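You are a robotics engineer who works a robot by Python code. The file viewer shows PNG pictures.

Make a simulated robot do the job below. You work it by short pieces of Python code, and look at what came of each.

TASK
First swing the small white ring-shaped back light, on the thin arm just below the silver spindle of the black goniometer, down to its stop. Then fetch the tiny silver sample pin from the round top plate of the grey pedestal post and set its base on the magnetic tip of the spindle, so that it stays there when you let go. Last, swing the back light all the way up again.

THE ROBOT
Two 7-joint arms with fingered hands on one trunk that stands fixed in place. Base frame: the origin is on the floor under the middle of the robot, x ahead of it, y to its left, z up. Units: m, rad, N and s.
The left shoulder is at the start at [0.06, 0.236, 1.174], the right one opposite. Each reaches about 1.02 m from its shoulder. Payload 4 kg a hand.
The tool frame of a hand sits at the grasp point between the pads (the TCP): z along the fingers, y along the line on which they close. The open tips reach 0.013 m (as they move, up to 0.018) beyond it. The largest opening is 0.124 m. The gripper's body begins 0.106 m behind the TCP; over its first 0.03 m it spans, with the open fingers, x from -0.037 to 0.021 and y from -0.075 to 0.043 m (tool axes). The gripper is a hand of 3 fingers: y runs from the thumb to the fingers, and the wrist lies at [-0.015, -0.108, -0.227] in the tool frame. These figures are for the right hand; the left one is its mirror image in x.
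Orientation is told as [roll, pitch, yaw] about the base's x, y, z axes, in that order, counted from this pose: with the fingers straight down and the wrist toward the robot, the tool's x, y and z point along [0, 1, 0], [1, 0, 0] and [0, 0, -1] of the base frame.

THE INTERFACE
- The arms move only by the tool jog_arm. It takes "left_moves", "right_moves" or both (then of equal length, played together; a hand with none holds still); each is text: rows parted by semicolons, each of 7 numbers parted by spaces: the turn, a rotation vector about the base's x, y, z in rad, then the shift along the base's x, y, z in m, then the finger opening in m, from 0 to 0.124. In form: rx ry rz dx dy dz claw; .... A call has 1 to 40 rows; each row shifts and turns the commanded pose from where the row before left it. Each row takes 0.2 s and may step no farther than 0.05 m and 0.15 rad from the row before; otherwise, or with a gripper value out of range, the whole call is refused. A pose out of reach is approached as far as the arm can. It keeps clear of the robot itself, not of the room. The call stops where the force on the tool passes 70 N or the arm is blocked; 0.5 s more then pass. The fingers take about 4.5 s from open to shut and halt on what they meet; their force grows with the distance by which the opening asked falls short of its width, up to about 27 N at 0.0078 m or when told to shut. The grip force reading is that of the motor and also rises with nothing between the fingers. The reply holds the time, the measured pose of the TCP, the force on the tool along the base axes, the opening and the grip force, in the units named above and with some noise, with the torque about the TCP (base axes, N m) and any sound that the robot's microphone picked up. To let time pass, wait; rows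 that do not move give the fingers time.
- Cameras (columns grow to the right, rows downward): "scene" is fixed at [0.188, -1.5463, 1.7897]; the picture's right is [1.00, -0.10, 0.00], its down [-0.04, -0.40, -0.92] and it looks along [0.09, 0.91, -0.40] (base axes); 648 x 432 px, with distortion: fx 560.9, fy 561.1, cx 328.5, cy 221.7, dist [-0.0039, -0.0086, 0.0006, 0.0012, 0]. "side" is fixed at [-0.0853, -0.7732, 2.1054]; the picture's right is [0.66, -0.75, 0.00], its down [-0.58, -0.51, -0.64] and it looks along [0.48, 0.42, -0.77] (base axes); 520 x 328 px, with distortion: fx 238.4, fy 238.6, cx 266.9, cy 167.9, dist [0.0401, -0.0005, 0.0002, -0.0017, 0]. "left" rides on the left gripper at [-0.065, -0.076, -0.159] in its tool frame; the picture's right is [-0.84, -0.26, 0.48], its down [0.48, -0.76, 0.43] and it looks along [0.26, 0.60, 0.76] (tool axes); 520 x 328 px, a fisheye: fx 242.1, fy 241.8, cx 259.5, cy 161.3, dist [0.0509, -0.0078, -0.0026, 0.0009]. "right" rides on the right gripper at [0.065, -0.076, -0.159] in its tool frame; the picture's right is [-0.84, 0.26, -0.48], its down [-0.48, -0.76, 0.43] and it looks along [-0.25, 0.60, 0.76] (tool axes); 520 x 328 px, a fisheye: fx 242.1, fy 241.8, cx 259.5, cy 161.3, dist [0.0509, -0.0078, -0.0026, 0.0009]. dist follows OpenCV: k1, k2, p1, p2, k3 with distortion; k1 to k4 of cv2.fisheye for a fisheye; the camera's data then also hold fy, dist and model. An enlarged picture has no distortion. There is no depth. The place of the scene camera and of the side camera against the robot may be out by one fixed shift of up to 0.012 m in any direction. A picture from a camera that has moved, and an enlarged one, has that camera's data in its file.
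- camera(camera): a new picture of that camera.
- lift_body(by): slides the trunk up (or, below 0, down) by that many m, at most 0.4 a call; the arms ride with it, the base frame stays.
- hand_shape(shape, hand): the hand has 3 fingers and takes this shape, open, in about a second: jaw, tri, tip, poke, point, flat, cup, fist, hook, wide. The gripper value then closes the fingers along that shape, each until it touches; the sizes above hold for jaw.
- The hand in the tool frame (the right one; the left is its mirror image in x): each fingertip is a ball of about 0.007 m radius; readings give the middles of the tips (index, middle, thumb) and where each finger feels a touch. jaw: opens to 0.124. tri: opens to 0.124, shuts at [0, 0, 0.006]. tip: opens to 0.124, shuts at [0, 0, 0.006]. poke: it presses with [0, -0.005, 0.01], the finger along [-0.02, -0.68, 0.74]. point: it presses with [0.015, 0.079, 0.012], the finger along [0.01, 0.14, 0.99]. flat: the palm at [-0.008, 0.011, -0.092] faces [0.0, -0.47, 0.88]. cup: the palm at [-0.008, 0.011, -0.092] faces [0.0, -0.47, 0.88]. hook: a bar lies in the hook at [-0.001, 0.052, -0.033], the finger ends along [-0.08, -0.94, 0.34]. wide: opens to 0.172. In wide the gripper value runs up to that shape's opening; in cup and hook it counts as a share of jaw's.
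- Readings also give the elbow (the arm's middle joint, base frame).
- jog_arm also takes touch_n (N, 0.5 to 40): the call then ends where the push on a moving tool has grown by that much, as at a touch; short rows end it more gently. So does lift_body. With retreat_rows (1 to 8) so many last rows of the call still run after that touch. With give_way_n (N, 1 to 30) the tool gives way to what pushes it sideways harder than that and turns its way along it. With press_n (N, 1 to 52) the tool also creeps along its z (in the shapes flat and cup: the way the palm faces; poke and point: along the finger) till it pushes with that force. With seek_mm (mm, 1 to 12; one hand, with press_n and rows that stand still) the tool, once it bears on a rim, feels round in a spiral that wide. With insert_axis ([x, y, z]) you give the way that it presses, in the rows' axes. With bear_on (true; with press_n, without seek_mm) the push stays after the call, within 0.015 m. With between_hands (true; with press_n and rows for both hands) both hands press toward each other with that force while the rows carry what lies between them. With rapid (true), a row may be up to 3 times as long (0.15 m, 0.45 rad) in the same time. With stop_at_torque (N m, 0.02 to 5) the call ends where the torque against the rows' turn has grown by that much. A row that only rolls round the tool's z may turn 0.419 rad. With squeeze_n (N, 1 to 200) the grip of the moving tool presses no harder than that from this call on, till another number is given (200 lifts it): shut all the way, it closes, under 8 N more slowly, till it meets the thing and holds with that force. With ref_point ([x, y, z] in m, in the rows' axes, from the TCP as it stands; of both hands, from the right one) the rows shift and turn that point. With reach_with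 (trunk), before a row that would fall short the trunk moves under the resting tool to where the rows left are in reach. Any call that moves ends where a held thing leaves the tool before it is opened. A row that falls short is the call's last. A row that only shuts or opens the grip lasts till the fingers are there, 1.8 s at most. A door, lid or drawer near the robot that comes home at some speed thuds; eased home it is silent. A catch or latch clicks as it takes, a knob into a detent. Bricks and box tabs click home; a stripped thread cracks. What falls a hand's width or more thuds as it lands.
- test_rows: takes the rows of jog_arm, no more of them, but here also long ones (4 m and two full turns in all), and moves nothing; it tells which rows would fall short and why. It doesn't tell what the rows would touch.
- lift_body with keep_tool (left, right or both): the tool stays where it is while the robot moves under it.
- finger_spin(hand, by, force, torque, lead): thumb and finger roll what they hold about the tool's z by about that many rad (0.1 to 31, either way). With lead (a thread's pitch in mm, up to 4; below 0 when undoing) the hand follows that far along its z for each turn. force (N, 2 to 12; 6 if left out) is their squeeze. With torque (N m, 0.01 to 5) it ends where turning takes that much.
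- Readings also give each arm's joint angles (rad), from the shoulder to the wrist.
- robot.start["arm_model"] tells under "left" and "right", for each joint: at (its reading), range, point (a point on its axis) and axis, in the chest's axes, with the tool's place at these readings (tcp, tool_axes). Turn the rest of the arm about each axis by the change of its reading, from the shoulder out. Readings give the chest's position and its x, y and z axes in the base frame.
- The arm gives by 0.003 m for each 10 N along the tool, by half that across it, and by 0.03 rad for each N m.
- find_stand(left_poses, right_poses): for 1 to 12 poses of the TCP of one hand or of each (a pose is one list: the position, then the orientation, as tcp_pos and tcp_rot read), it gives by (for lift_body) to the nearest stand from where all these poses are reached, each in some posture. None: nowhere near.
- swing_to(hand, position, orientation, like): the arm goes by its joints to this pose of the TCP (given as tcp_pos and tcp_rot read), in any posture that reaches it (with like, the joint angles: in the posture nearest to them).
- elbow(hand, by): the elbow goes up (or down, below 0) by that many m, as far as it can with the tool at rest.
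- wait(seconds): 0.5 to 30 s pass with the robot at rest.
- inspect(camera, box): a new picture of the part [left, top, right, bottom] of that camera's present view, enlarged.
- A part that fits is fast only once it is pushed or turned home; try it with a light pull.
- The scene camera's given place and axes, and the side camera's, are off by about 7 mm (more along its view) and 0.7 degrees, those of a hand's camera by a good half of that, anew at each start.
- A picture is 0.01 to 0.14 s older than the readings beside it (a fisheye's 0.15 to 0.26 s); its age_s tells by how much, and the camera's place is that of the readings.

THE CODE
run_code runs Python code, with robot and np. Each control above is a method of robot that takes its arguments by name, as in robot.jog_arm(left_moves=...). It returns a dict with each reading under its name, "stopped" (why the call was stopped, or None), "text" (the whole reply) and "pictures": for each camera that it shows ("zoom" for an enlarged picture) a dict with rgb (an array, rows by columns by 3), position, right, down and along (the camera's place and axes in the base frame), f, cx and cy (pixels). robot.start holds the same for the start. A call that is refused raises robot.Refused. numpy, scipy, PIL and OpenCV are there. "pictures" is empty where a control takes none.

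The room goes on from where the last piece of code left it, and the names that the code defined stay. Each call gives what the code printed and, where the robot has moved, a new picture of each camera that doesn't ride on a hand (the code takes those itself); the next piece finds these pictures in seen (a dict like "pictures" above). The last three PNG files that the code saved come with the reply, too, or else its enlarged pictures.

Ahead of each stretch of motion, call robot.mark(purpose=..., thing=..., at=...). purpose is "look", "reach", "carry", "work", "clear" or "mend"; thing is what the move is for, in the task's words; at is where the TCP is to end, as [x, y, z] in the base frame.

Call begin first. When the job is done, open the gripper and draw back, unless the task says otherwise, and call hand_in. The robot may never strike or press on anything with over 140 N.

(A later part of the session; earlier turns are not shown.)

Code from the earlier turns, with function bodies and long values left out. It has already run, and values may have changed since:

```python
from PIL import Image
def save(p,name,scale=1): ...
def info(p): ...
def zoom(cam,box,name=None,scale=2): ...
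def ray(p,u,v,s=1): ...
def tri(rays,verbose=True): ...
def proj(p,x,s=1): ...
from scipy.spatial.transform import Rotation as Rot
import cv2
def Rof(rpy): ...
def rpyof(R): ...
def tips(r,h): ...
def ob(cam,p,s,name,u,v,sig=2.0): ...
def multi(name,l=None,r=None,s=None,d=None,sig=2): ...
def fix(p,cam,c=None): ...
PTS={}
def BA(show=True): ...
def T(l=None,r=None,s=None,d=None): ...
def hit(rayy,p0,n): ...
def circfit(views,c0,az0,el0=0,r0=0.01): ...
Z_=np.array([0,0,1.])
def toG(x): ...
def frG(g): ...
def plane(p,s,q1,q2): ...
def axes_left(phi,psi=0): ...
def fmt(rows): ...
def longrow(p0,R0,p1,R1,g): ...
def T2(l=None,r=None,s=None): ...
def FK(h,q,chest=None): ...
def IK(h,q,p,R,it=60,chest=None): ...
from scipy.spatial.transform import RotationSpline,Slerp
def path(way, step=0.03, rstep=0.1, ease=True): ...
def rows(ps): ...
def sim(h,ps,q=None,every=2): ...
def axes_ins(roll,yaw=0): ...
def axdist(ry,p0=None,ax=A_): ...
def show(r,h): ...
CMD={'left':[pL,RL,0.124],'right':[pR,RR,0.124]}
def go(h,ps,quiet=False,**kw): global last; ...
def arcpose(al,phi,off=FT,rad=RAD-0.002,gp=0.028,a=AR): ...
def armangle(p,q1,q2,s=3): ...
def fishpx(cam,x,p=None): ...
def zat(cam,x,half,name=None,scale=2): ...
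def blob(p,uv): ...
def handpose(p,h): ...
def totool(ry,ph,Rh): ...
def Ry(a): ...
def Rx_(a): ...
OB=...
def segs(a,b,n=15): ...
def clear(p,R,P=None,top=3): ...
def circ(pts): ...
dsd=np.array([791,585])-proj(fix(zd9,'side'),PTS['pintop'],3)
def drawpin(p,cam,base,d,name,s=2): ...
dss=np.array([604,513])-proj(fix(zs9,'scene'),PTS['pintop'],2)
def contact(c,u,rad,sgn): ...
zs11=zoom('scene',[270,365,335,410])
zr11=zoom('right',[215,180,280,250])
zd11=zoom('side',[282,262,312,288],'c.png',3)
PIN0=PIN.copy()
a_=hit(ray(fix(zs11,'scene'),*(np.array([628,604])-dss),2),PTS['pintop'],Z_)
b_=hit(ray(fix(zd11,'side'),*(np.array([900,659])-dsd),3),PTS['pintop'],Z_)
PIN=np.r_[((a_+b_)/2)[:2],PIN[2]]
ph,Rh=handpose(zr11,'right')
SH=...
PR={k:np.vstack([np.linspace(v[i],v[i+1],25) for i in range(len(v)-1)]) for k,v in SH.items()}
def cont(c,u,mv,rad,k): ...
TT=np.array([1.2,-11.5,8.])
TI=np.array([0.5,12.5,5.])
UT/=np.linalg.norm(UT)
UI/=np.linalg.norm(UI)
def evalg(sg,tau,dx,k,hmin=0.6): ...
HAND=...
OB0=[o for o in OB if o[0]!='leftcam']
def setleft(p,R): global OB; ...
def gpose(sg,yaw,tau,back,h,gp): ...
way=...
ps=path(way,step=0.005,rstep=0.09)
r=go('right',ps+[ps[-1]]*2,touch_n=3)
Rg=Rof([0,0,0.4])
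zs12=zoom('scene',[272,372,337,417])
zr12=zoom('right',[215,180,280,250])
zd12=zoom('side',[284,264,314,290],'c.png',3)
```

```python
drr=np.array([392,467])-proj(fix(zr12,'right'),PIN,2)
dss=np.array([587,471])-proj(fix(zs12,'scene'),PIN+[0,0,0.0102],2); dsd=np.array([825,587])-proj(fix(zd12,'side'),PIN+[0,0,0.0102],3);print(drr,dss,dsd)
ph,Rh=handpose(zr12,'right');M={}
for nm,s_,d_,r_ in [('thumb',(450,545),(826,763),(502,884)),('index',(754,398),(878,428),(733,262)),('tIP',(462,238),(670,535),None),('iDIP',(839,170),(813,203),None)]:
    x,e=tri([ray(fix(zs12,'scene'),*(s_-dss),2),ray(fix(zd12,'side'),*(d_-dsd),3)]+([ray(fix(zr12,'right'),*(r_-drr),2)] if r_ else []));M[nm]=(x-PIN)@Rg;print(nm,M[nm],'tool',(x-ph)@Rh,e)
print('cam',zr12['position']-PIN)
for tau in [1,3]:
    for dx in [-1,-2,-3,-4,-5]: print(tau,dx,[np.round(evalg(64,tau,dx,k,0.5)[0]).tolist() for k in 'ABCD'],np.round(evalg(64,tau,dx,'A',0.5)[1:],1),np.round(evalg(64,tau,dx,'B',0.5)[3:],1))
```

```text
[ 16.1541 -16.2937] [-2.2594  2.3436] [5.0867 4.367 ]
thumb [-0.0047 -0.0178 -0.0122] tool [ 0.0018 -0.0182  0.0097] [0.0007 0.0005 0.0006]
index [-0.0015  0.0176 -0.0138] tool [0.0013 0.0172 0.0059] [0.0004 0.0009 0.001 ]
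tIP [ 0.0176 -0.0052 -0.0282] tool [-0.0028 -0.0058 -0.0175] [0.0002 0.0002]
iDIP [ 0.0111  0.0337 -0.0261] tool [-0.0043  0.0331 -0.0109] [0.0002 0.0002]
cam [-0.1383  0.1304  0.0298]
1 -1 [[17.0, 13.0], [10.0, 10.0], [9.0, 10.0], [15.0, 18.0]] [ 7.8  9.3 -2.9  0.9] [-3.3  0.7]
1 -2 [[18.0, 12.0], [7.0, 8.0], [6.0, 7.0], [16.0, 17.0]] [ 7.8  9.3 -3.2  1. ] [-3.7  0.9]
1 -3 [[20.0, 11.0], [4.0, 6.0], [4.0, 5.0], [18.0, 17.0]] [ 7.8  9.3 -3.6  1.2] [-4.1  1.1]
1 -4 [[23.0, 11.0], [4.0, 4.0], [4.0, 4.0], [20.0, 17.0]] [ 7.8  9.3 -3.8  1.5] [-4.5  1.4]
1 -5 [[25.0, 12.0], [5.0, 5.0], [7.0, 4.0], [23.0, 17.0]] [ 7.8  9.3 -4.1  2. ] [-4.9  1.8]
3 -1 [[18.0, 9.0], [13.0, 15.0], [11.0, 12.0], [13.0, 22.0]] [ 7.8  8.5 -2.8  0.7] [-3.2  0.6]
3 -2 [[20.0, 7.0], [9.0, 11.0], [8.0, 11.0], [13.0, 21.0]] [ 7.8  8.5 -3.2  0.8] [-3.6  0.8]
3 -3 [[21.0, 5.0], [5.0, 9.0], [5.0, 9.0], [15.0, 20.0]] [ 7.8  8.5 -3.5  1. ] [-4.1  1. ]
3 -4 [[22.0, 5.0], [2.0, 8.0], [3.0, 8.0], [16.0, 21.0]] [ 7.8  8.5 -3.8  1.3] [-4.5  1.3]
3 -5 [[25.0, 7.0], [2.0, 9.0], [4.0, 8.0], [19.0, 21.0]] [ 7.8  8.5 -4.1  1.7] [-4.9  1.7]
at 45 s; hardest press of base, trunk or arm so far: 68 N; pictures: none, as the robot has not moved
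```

```python
p0,R0_,g0=CMD['right']
dR=Rot.from_rotvec(Rg[:,0]*np.radians(1.5)).as_matrix()
p1=p0+Rg@[-0.0011,-0.0022,0.0047]
robot.mark(purpose='mend',thing='sample pin',at=[float(v) for v in p1])
ps=path([(p0,R0_,g0),(p1,dR@R0_,g0)],step=0.002)
r=go('right',ps+[ps[-1]]*2,touch_n=3)
zs13=zoom('scene',[272,372,337,417],'a.png'); zr13=zoom('right',[215,180,280,250]);drawpin(zr13,'right',PIN,Z_,'b.png'); zd13=zoom('side',[284,264,314,290],'c.png',3)
def track(p1,p2,uv,s,half=25):
    u,v=np.round(np.array(uv)/s).astype(int);a=cv2.cvtColor(p1['rgb'].astype(np.uint8),cv2.COLOR_RGB2GRAY);b=cv2.cvtColor(p2['rgb'].astype(np.uint8),cv2.COLOR_RGB2GRAY)
    m=cv2.matchTemplate(b,a[v-half:v+half+1,u-half:u+half+1],cv2.TM_CCOEFF_NORMED)
    mask=np.zeros_like(m);mask[max(0,v-half-60):v-half+60,max(0,u-half-60):u-half+60]=1
    j,i=np.unravel_index((m*mask).argmax(),m.shape)
    di=(m[j,i-1]-m[j,i+1])/(2*(m[j,i-1]-2*m[j,i]+m[j,i+1]));dj=(m[j-1,i]-m[j+1,i])/(2*(m[j-1,i]-2*m[j,i]+m[j+1,i]))
    return np.array(uv)+s*np.array([i+di+half-u,j+dj+half-v])
def joints(zs_,zd_):
    for nm,s_,d_ in [('tIP',(462,238),(670,535)),('iDIP',(839,170),(813,203))]:
        x,e=tri([ray(fix(zs_,'scene'),*(track(zs12,zs_,s_,2)-dss),2),ray(fix(zd_,'side'),*(track(zd12,zd_,d_,3,16)-dsd),3)]);print(nm,'moved',(x-PIN)@Rg-M[nm],e)
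joints(zs13,zd13)
```

```text
t 46.1 stopped None
  tcp_pos [0.202, -0.6909, 1.0409]
  tcp_rot [-1.114, 0.039, 0.397]
  contact_force [-1.1, -0.3, -0.2]
  moment [0.02, -0.01, 0.03]
  finger_gap 0.0187
  grip_force 0.0
  fingertips [[0.0, 0.0193, 0.0053], [-0.0093, -0.0079, -0.057], [0.0025, -0.0132, 0.0077]]
  joint angles [-0.229, -1.251, -0.679, 2.332, -1.223, 0.611, -1.108]
  elbow [-0.289, -0.3907, 1.0629]
  tipsG [[-0.8227, -0.0339, -0.3596], [-0.8269, 0.0238, -0.3227], [-0.8532, -0.0225, -0.3616]] chest [0.0012, -0.0006, 0.9541]
  + left_mean force [-0.06, -0.13, -0.03]
  + right_mean force [-0.18, 0.12, -0.16]
  + right joints allow a turn about the tool's z of [0.349, -3.316]
  + hardest press of base, trunk or arm so far 68 N
  + stops so far 1
  err [-0.0003 -0.0008 -0.0007] [ 0.0046 -0.0031 -0.0031]
tIP moved [-0.0006  0.0001  0.0045] [0.0002 0.0002]
iDIP moved [-0.0011 -0.0019  0.0052] [0.0002 0.0002]
at 46 s; hardest press of base, trunk or arm so far: 68 N; pictures: scene, side, a.png, b.png, c.png
```

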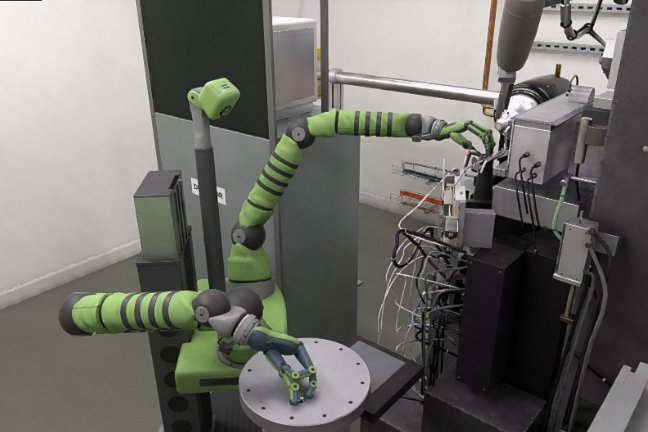

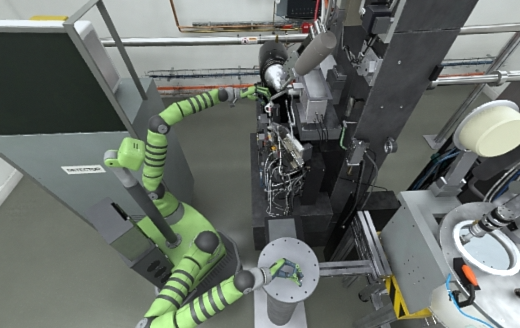

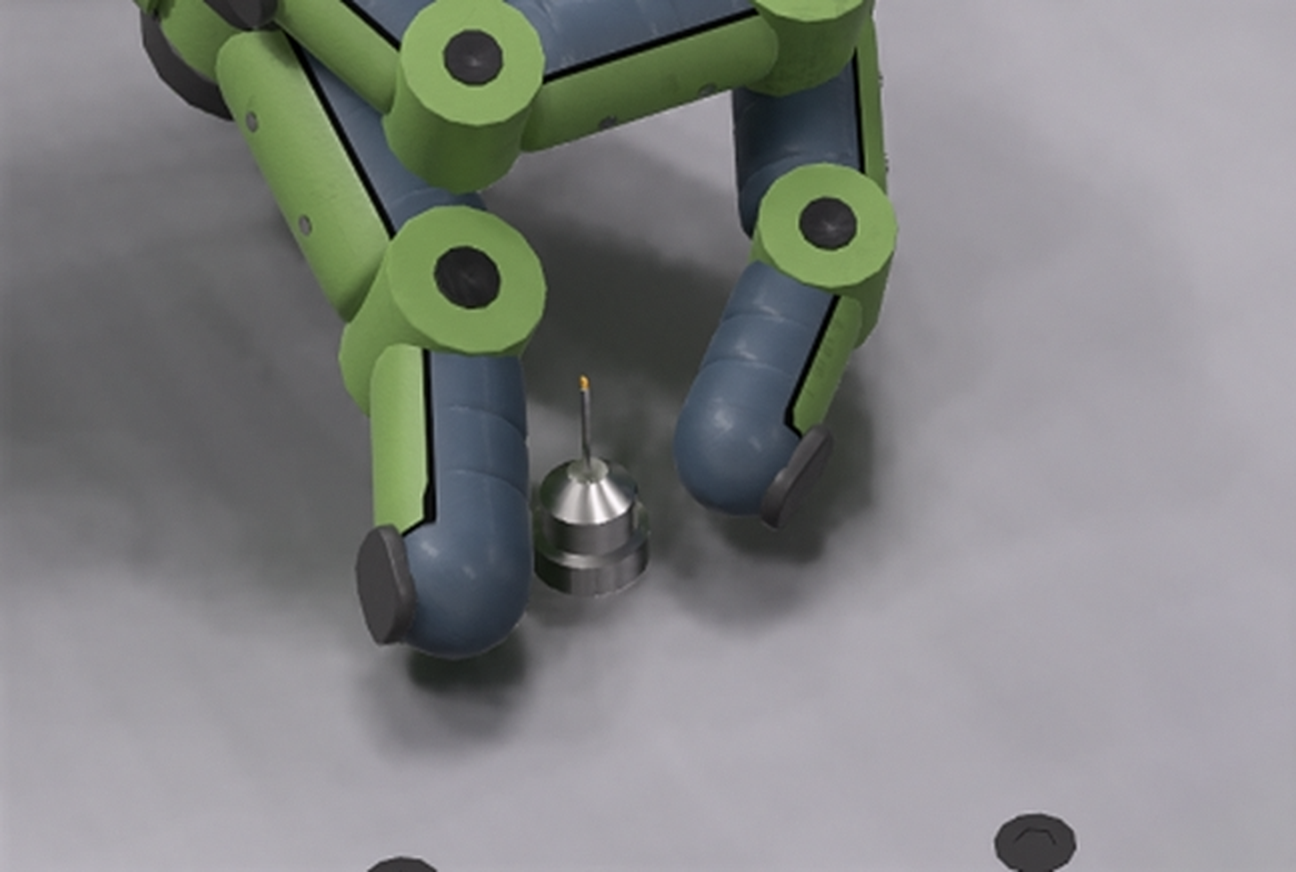

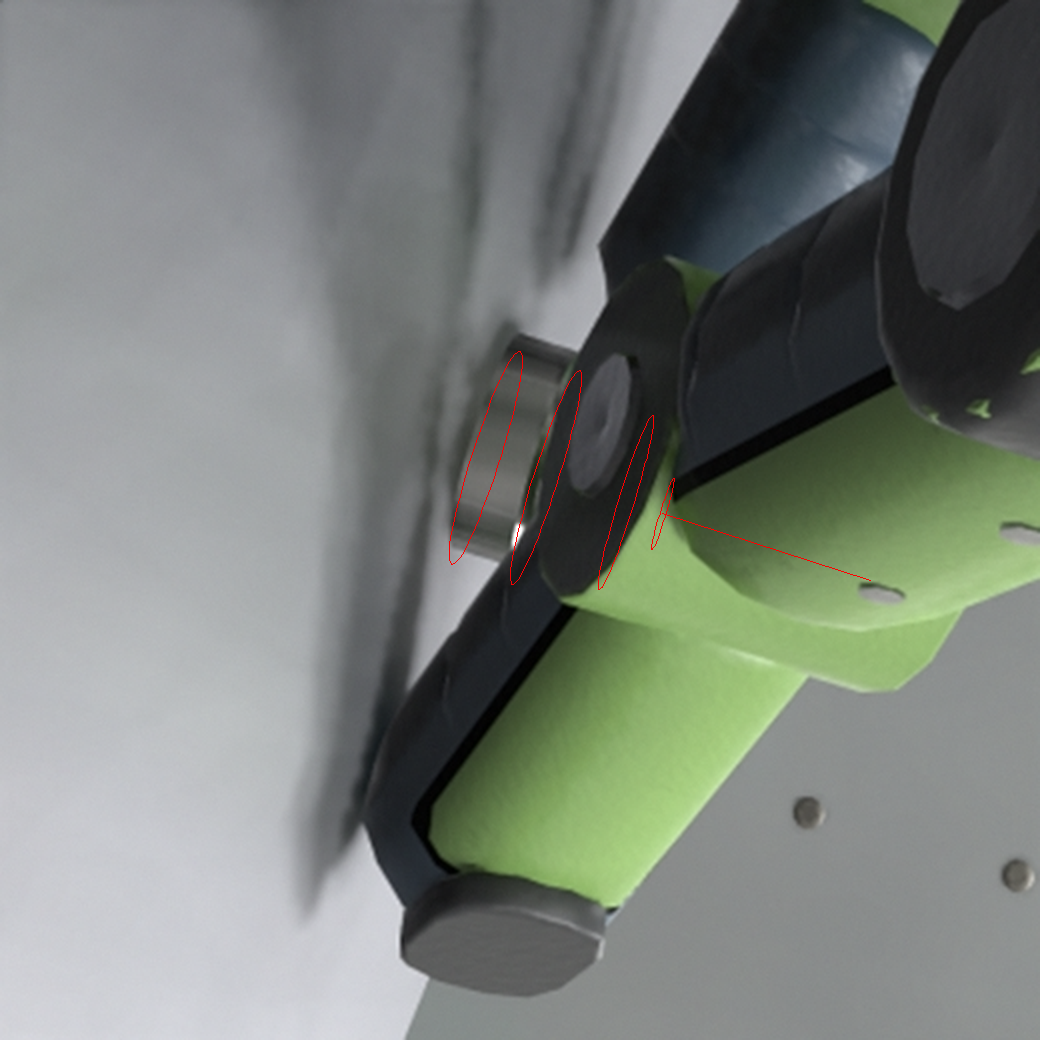

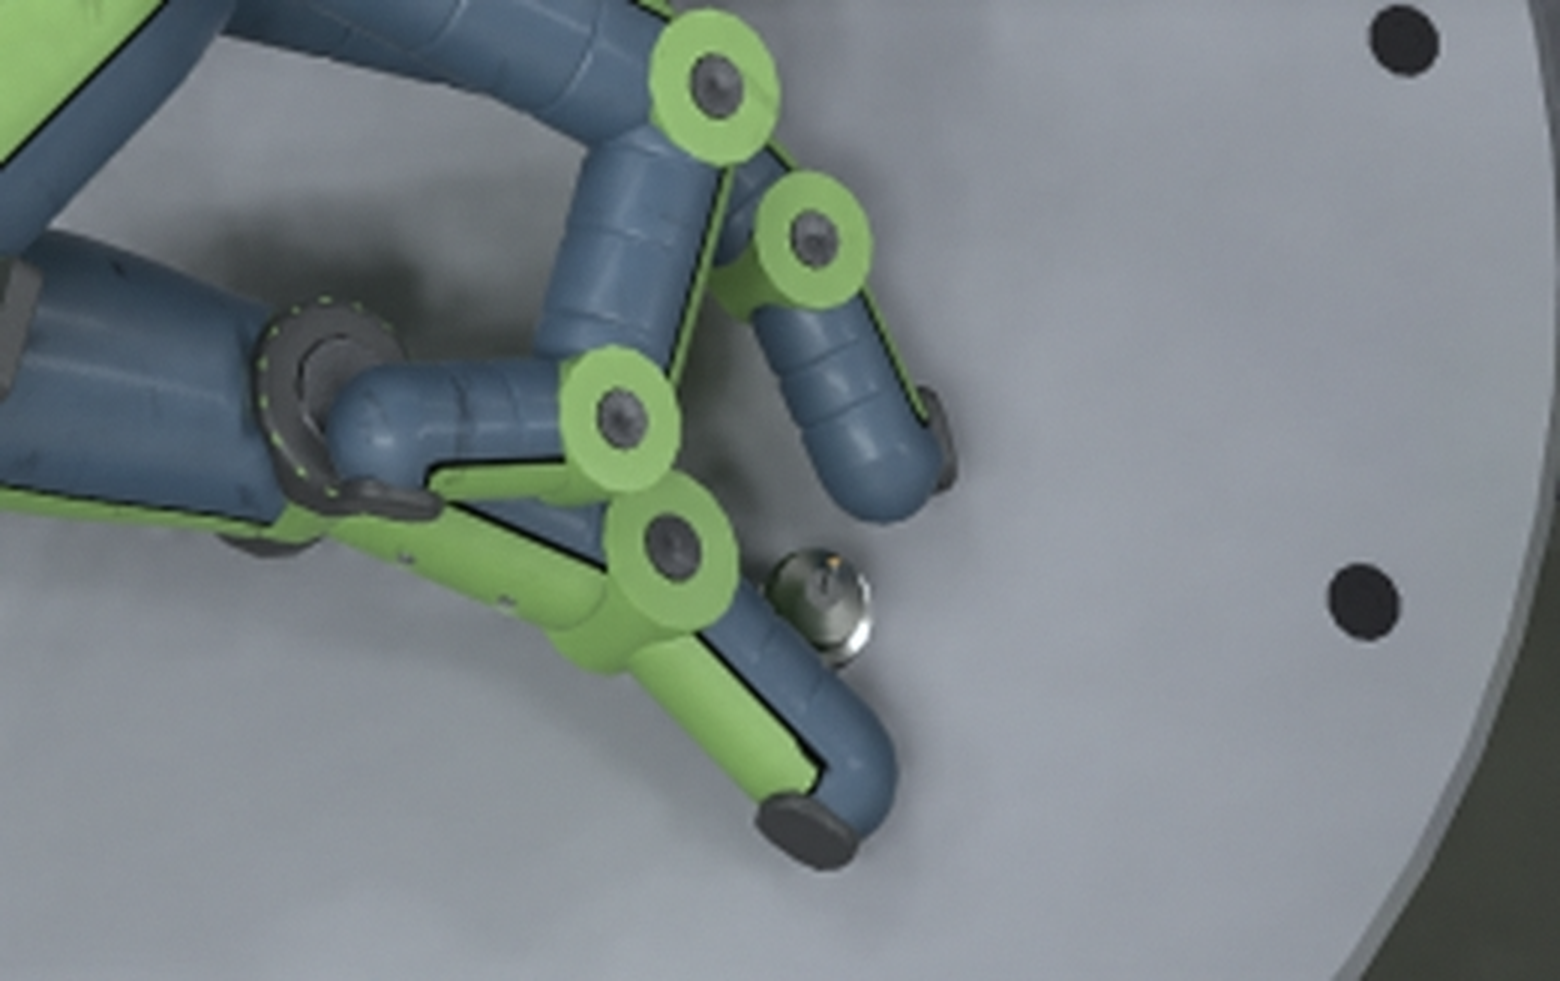

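```python
p0,R0_,g0=CMD['right']
robot.mark(purpose='mend',thing='sample pin',at=[float(v) for v in p0])
r=go('right',[(p0,R0_,g0)]+[(p0,R0_,0.007)]*3,squeeze_n=2)
zs14=zoom('scene',[272,372,337,417]);drawpin(zs14,'scene',PIN,Z_,'a.png'); zr14=zoom('right',[215,180,280,250]);drawpin(zr14,'right',PIN,Z_,'b.png'); zd14=zoom('side',[284,264,314,290],'c.png',3)
joints(zs14,zd14)
```

```text
t 47.6 stopped None
  tcp_pos [0.2019, -0.6909, 1.0409]
  tcp_rot [-1.114, 0.039, 0.397]
  contact_force [-0.2, -0.1, -0.3]
  moment [-0.03, 0.02, 0.0]
  finger_gap 0.0057
  grip_force 1.1
  fingertips [[0.0, 0.0153, 0.0041], [-0.0094, -0.0062, -0.0582], [0.0011, -0.0059, 0.0071]]
  joint angles [-0.229, -1.251, -0.679, 2.332, -1.223, 0.611, -1.108]
  elbow [-0.289, -0.3907, 1.0629]
  tipsG [[-0.826, -0.0313, -0.3589], [-0.825, 0.0242, -0.3222], [-0.8465, -0.0253, -0.3604]] chest [0.0012, -0.0006, 0.9541]
  + left_mean force [-0.23, -0.14, 0.11]
  + right_mean force [0.29, 0.03, 0.16]
  + right_touch [[0.0022, 0.0113, 0.004], None, [0.0026, 0.0029, 0.0039]]
  + right joints allow a turn about the tool's z of [0.349, -3.316]
  + hardest press of base, trunk or arm so far 68 N
  + stops so far 1
  err [-0.0004 -0.0008 -0.0007] [ 0.0046 -0.0031 -0.0031]
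tIP moved [0.0005 0.0063 0.0037] [0.0003 0.0003]
iDIP moved [-0.0016 -0.0055  0.0045] [0.0002 0.0002]
at 48 s; hardest press of base, trunk or arm so far: 68 N; pictures: scene, side, a.png, b.png, c.png
```

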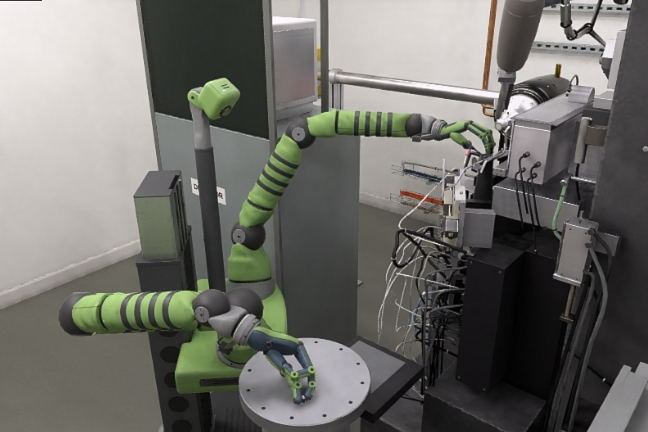

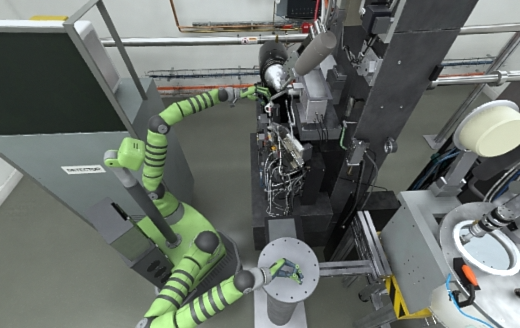

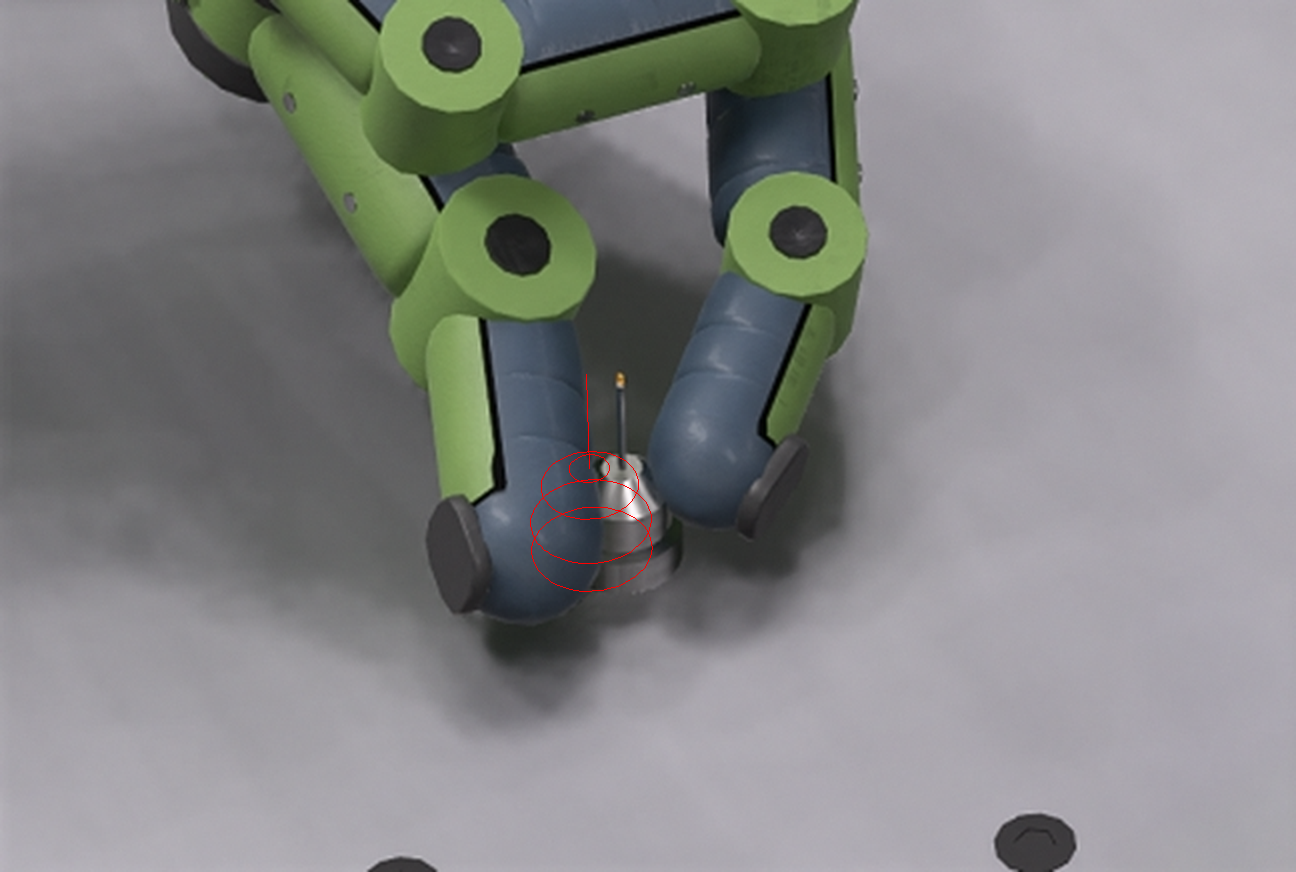

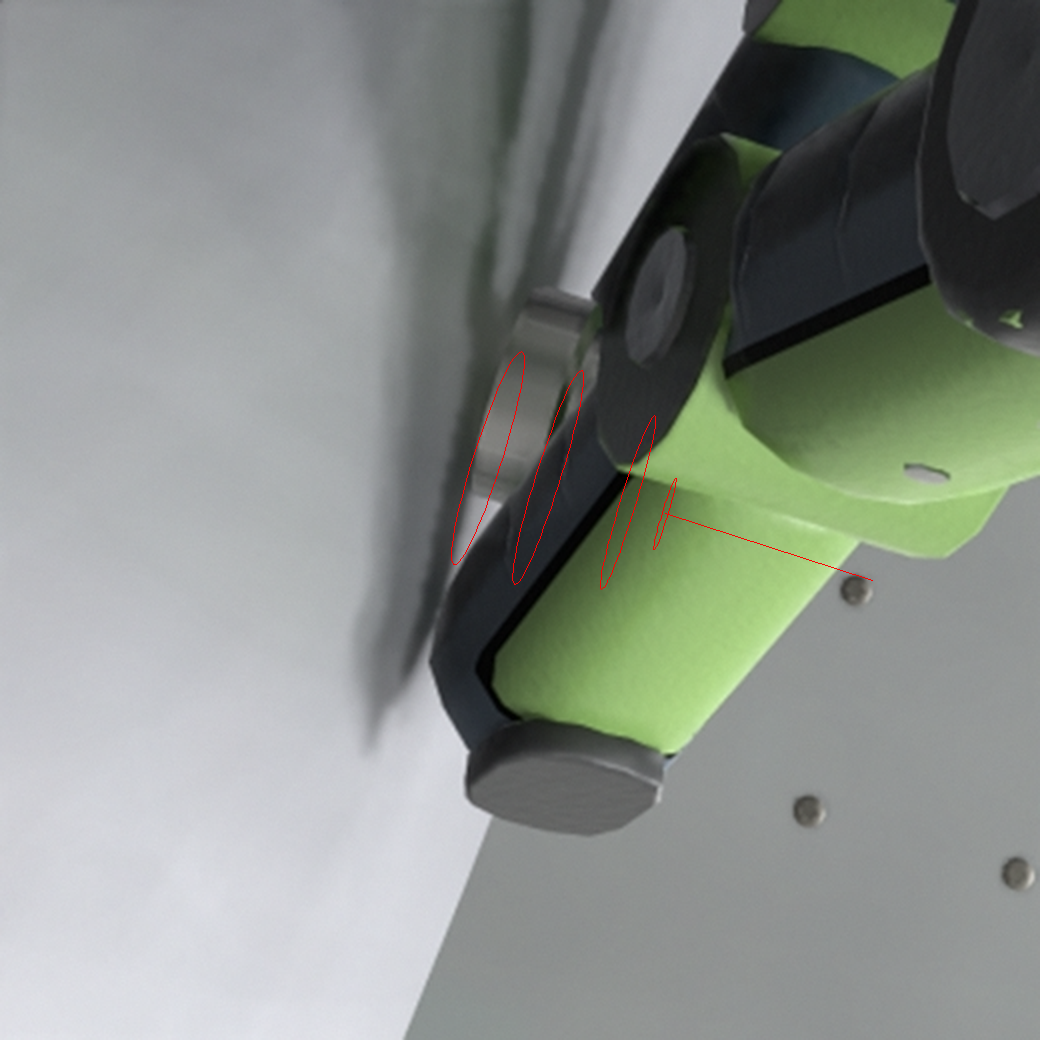

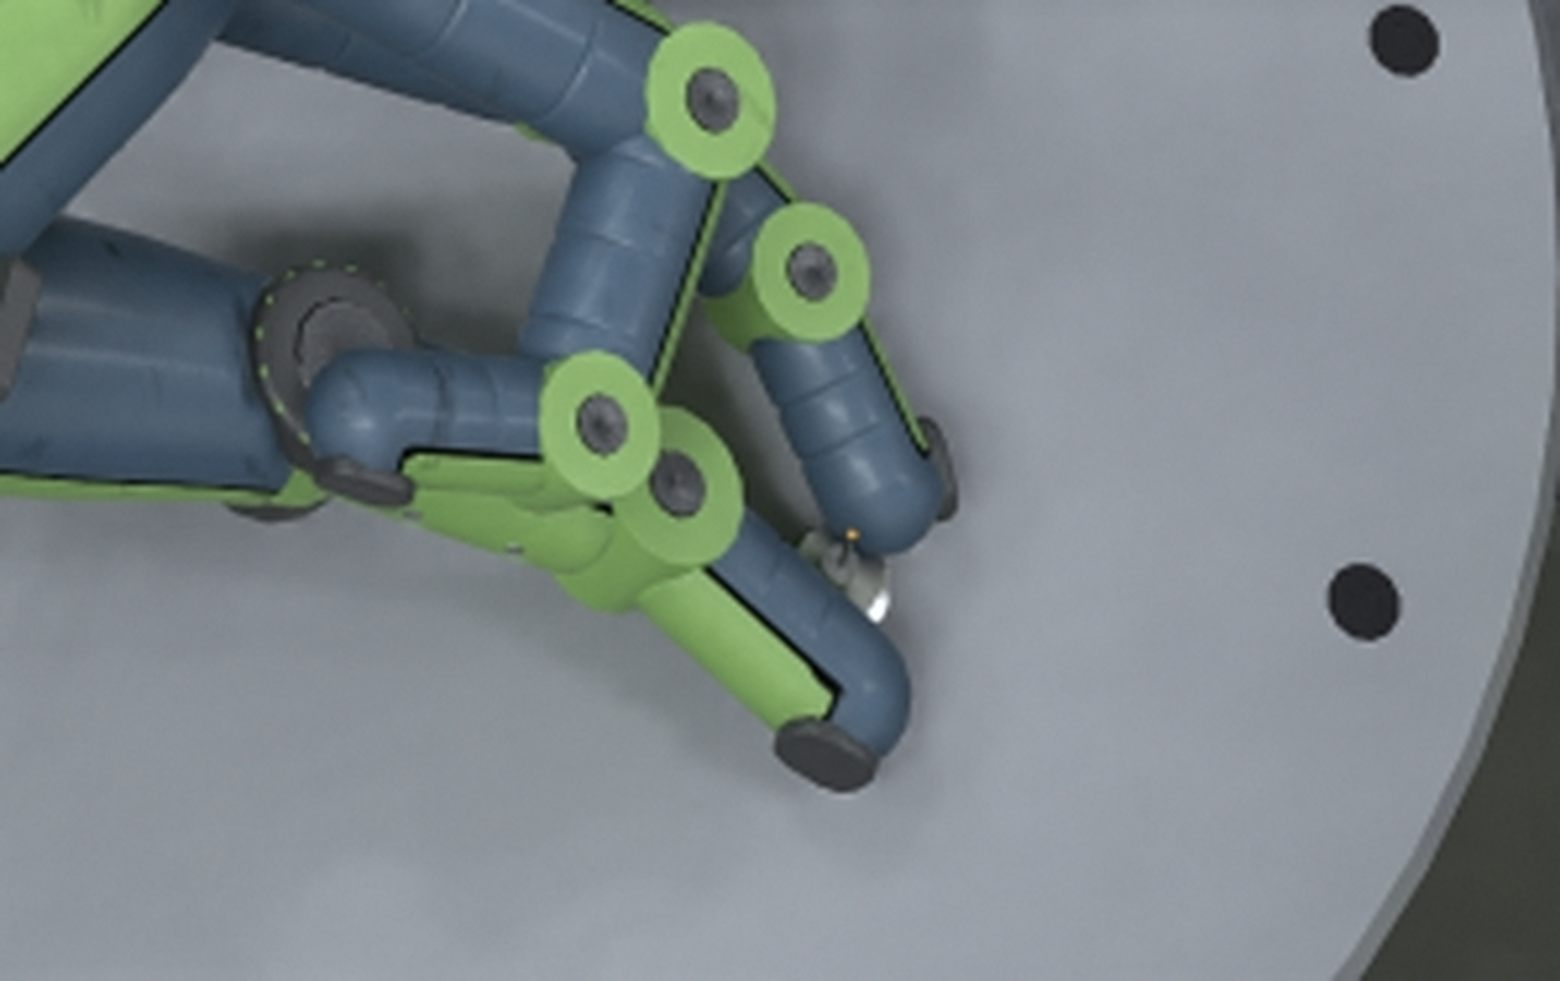

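```python
p0,R0_,g0=CMD['right']
p1=p0+[0,0,0.005]
robot.mark(purpose='carry',thing='sample pin',at=[float(v) for v in p1])
ps=path([(p0,R0_,g0),(p1,R0_,g0)],step=0.003)
r=go('right',ps+[ps[-1]]*2)
zs15=zoom('scene',[272,372,337,417]);drawpin(zs15,'scene',PIN,Z_,'a.png'); zr15=zoom('right',[215,180,280,250],'b.png')
last=r=robot.wait(seconds=1.5);show(r,'right')
zs16=zoom('scene',[272,372,337,417]);drawpin(zs16,'scene',PIN,Z_,'c.png'); zr16=zoom('right',[215,180,280,250])
Image.fromarray(np.hstack([z['rgb'][100:350,190:360] for z in (zr14,zr15,zr16)]).astype(np.uint8)).resize((1530,750),Image.LANCZOS).save('b.png')
```

```text
t 48.8 stopped None
  tcp_pos [0.2014, -0.6904, 1.0483]
  tcp_rot [-1.114, 0.039, 0.397]
  contact_force [-0.1, -0.7, 0.3]
  moment [0.02, 0.01, 0.02]
  finger_gap 0.0057
  grip_force 0.4
  fingertips [[0.0, 0.0153, 0.0041], [-0.0085, -0.0082, -0.0592], [0.0011, -0.0059, 0.0071]]
  joint angles [-0.23, -1.248, -0.668, 2.323, -1.211, 0.62, -1.112]
  elbow [-0.2928, -0.3889, 1.0637]
  tipsG [[-0.826, -0.0306, -0.3515], [-0.8264, 0.0269, -0.3151], [-0.8465, -0.0246, -0.353]] chest [0.0012, -0.0006, 0.9541]
  + left_mean force [0.14, 0.11, -0.13]
  + right_mean force [-0.27, -0.16, 0.06]
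  + right_touch [[0.0015, 0.0105, 0.0039], None, [0.0025, 0.0029, 0.0033]]
  + right joints allow a turn about the tool's z of [0.349, -3.316]
  + hardest press of base, trunk or arm so far 68 N
  + stops so far 1
  err [-0.0009 -0.0003  0.0017] [ 0.0046 -0.0031 -0.0031]
t 50.3 stopped None
  tcp_pos [0.2014, -0.6905, 1.0483]
  tcp_rot [-1.114, 0.039, 0.397]
  contact_force [-0.5, 1.2, -0.5]
  moment [0.01, -0.02, 0.0]
  finger_gap 0.0057
  grip_force 0.6
  fingertips [[0.0, 0.0153, 0.0041], [-0.0085, -0.0082, -0.0592], [0.0011, -0.0059, 0.0071]]
  joint angles [-0.23, -1.248, -0.668, 2.323, -1.211, 0.62, -1.112]
  elbow [-0.2928, -0.3889, 1.0637]
  tipsG [[-0.8261, -0.0307, -0.3515], [-0.8264, 0.0268, -0.3151], [-0.8466, -0.0247, -0.353]] chest [0.0012, -0.0006, 0.9541]
  + left_mean force [-0.04, 0.21, -0.06]
  + right_mean force [0.01, 0.04, -0.04]
  + right_touch [[0.0017, 0.0101, 0.004], None, [0.002, 0.0035, 0.0038]]
  + hardest press of base, trunk or arm so far 68 N
  + stops so far 1
at 50 s; hardest press of base, trunk or arm so far: 68 N; pictures: scene, side, a.png, c.png, b.png
```

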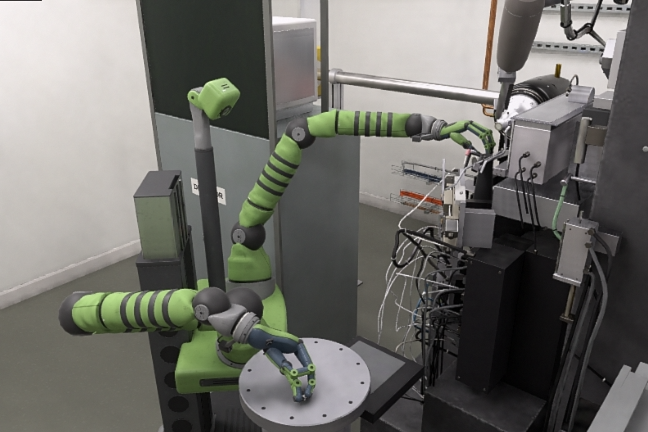

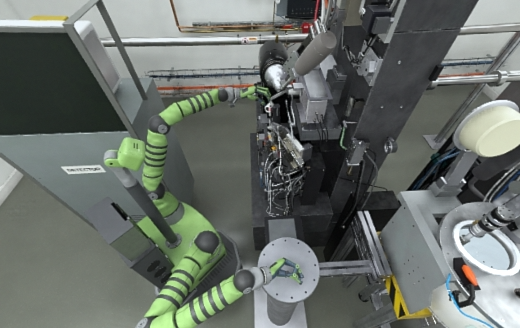

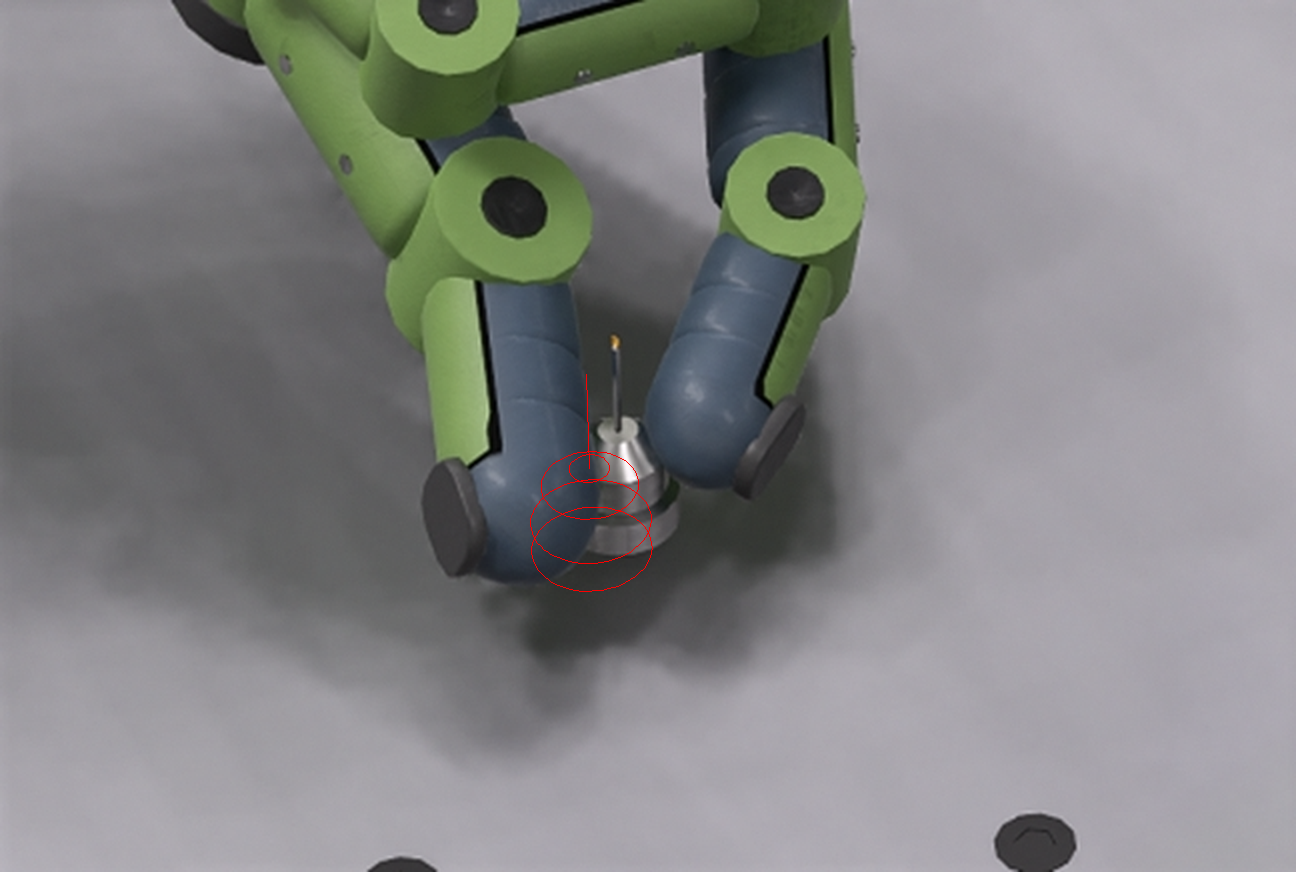

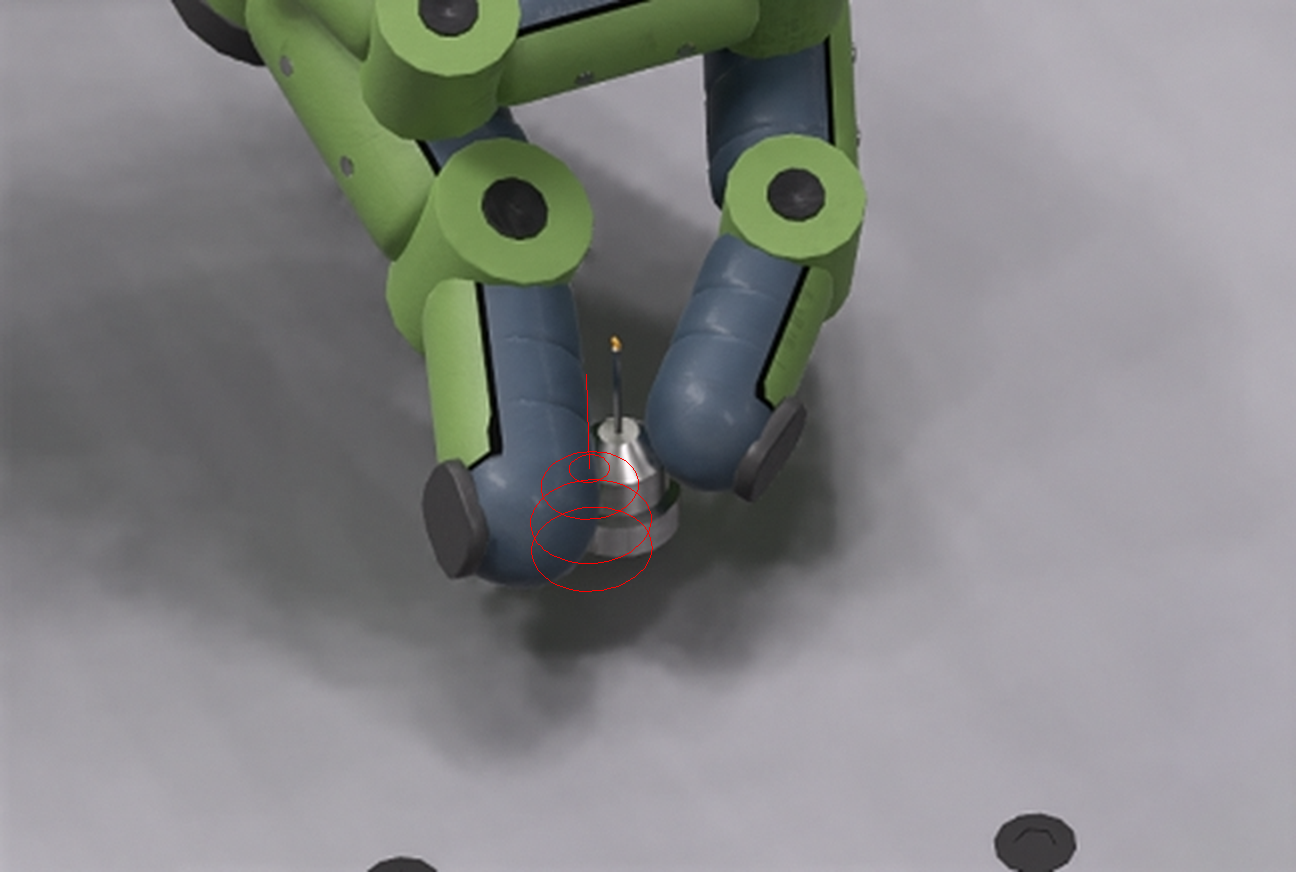

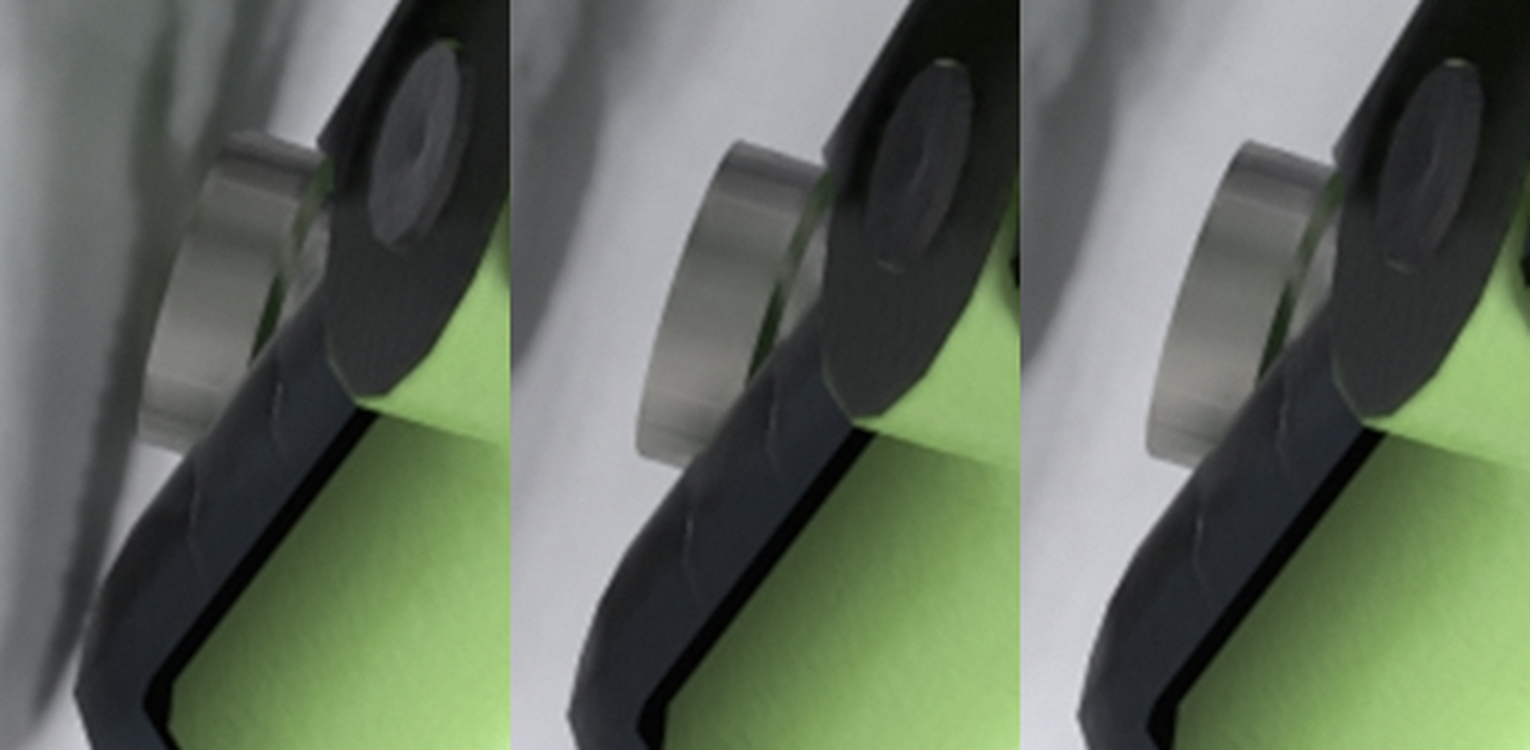

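```python
zd16=zoom('side',[284,264,314,290],'c.png',3)
ph,Rh=handpose(zr16,'right');print(ph,CMD['right'][0])
# base ends in the right picture (from the 3x strip, third panel)
e1=np.array([190+(1250-1020)/3,100+141/3]);e2=np.array([190+(1150-1020)/3,100+453/3]);cb=(e1+e2)/2
top_d=track(zd14,zd16,(851,536),3,8);print(top_d)
nd,e=tri([ray(fix(zs16,'scene'),*(np.array([616,344])-dss),2),ray(fix(zd16,'side'),*(top_d-dsd),3)]);print('loop',nd-PIN,e)
bs,e=tri([ray(fix(zs16,'scene'),*(np.array([620,514])-dss),2),ray(fix(zr16,'right'),*cb,1)]);print('base',bs-PIN,e)
PB=(bs-ph)@Rh; PD=-Z_@Rh; print('base in tool',PB,'axis',PD,'cmd frame',(bs-CMD['right'][0])@CMD['right'][1])
Dt=Rof([0,0,0.4]).T@CMD['right'][1]
def ins(rho,a,b=0,z=0,gp=0.007):
    R=axes_ins(np.radians(rho))@Dt; return (frG([a,b,z])-R@PB,R,gp)
for rho in [-90,-82,-75,-68]:
    for a in [-0.025,-0.012,0.001]:
        p,R,_=ins(rho,a);C=clear(p,R,top=999)
        print(rho,a,[c for c in C if c[2][0]!='L' and c[2]!='spindle'][:3],[c for c in C if c[2][0]=='L'][:1])
```

```text
[ 0.2029 -0.6907  1.0488] [ 0.2023 -0.6901  1.0466]
[856.8417 526.4318]
loop [ 0.0031 -0.0001  0.0258] [0.0002 0.0002]
base [ 0.0033 -0.      0.0047] [0.0002 0.0002]
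base in tool [0.0102 0.0063 0.0085] axis [0.8967 0.0386 0.4412] cmd frame [0.0078 0.0066 0.0083]
-90 -0.025 [(0.0131, 'i2', 'nozzle'), (0.0145, 'i1', 'nozzle'), (0.0233, 't3', 'stub')] [(0.0212, 'cam', 'Lcam')]
-90 -0.012 [(0.0167, 'i2', 'nozzle'), (0.0188, 'i1', 'nozzle'), (0.0215, 't3', 'stub')] [(0.0114, 'cam', 'Lcam')]
-90 0.001 [(0.0226, 't3', 'stub'), (0.0241, 'm2', 'nozzle'), (0.0241, 'm3', 'nozzle')] [(0.0029, 'cam', 'Lcam')]
-82 -0.025 [(0.0093, 'i2', 'nozzle'), (0.0117, 'i1', 'nozzle'), (0.0228, 'm2', 'nozzle')] [(0.0159, 'cam', 'Lcam')]
-82 -0.012 [(0.0133, 'i2', 'nozzle'), (0.0161, 'i1', 'nozzle'), (0.019, 'm2', 'nozzle')] [(0.0051, 'cam', 'Lcam')]
-82 0.001 [(0.0193, 'm2', 'nozzle'), (0.0193, 'm3', 'nozzle'), (0.0214, 'i2', 'nozzle')] [(-0.0045, 'cam', 'Lcam')]
-75 -0.025 [(0.0059, 'i2', 'nozzle'), (0.0088, 'i1', 'nozzle'), (0.0185, 'm2', 'nozzle')] [(0.0233, 'cam', 'Lcam')]
-75 -0.012 [(0.0104, 'i2', 'nozzle'), (0.0134, 'i1', 'nozzle'), (0.0146, 'm2', 'nozzle')] [(0.0137, 'cam', 'Lcam')]
-75 0.001 [(0.0149, 'm2', 'nozzle'), (0.0149, 'm3', 'nozzle'), (0.0185, 'm2', 'crod')] [(0.0056, 'cam', 'Lcam')]
-68 -0.025 [(0.0026, 'i2', 'nozzle'), (0.0056, 'i1', 'nozzle'), (0.0138, 'm2', 'block')] [(0.0391, 'cam', 'Lcam')]
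-68 -0.012 [(0.0076, 'i2', 'nozzle'), (0.0101, 'm2', 'nozzle'), (0.0101, 'm3', 'nozzle')] [(0.0315, 'cam', 'Lcam')]
-68 0.001 [(0.0105, 'm2', 'nozzle'), (0.0105, 'm3', 'nozzle'), (0.0138, 'm2', 'crod')] [(0.0253, 'cam', 'Lcam')]
at 50 s; hardest press of base, trunk or arm so far: 68 N; pictures: c.png
```

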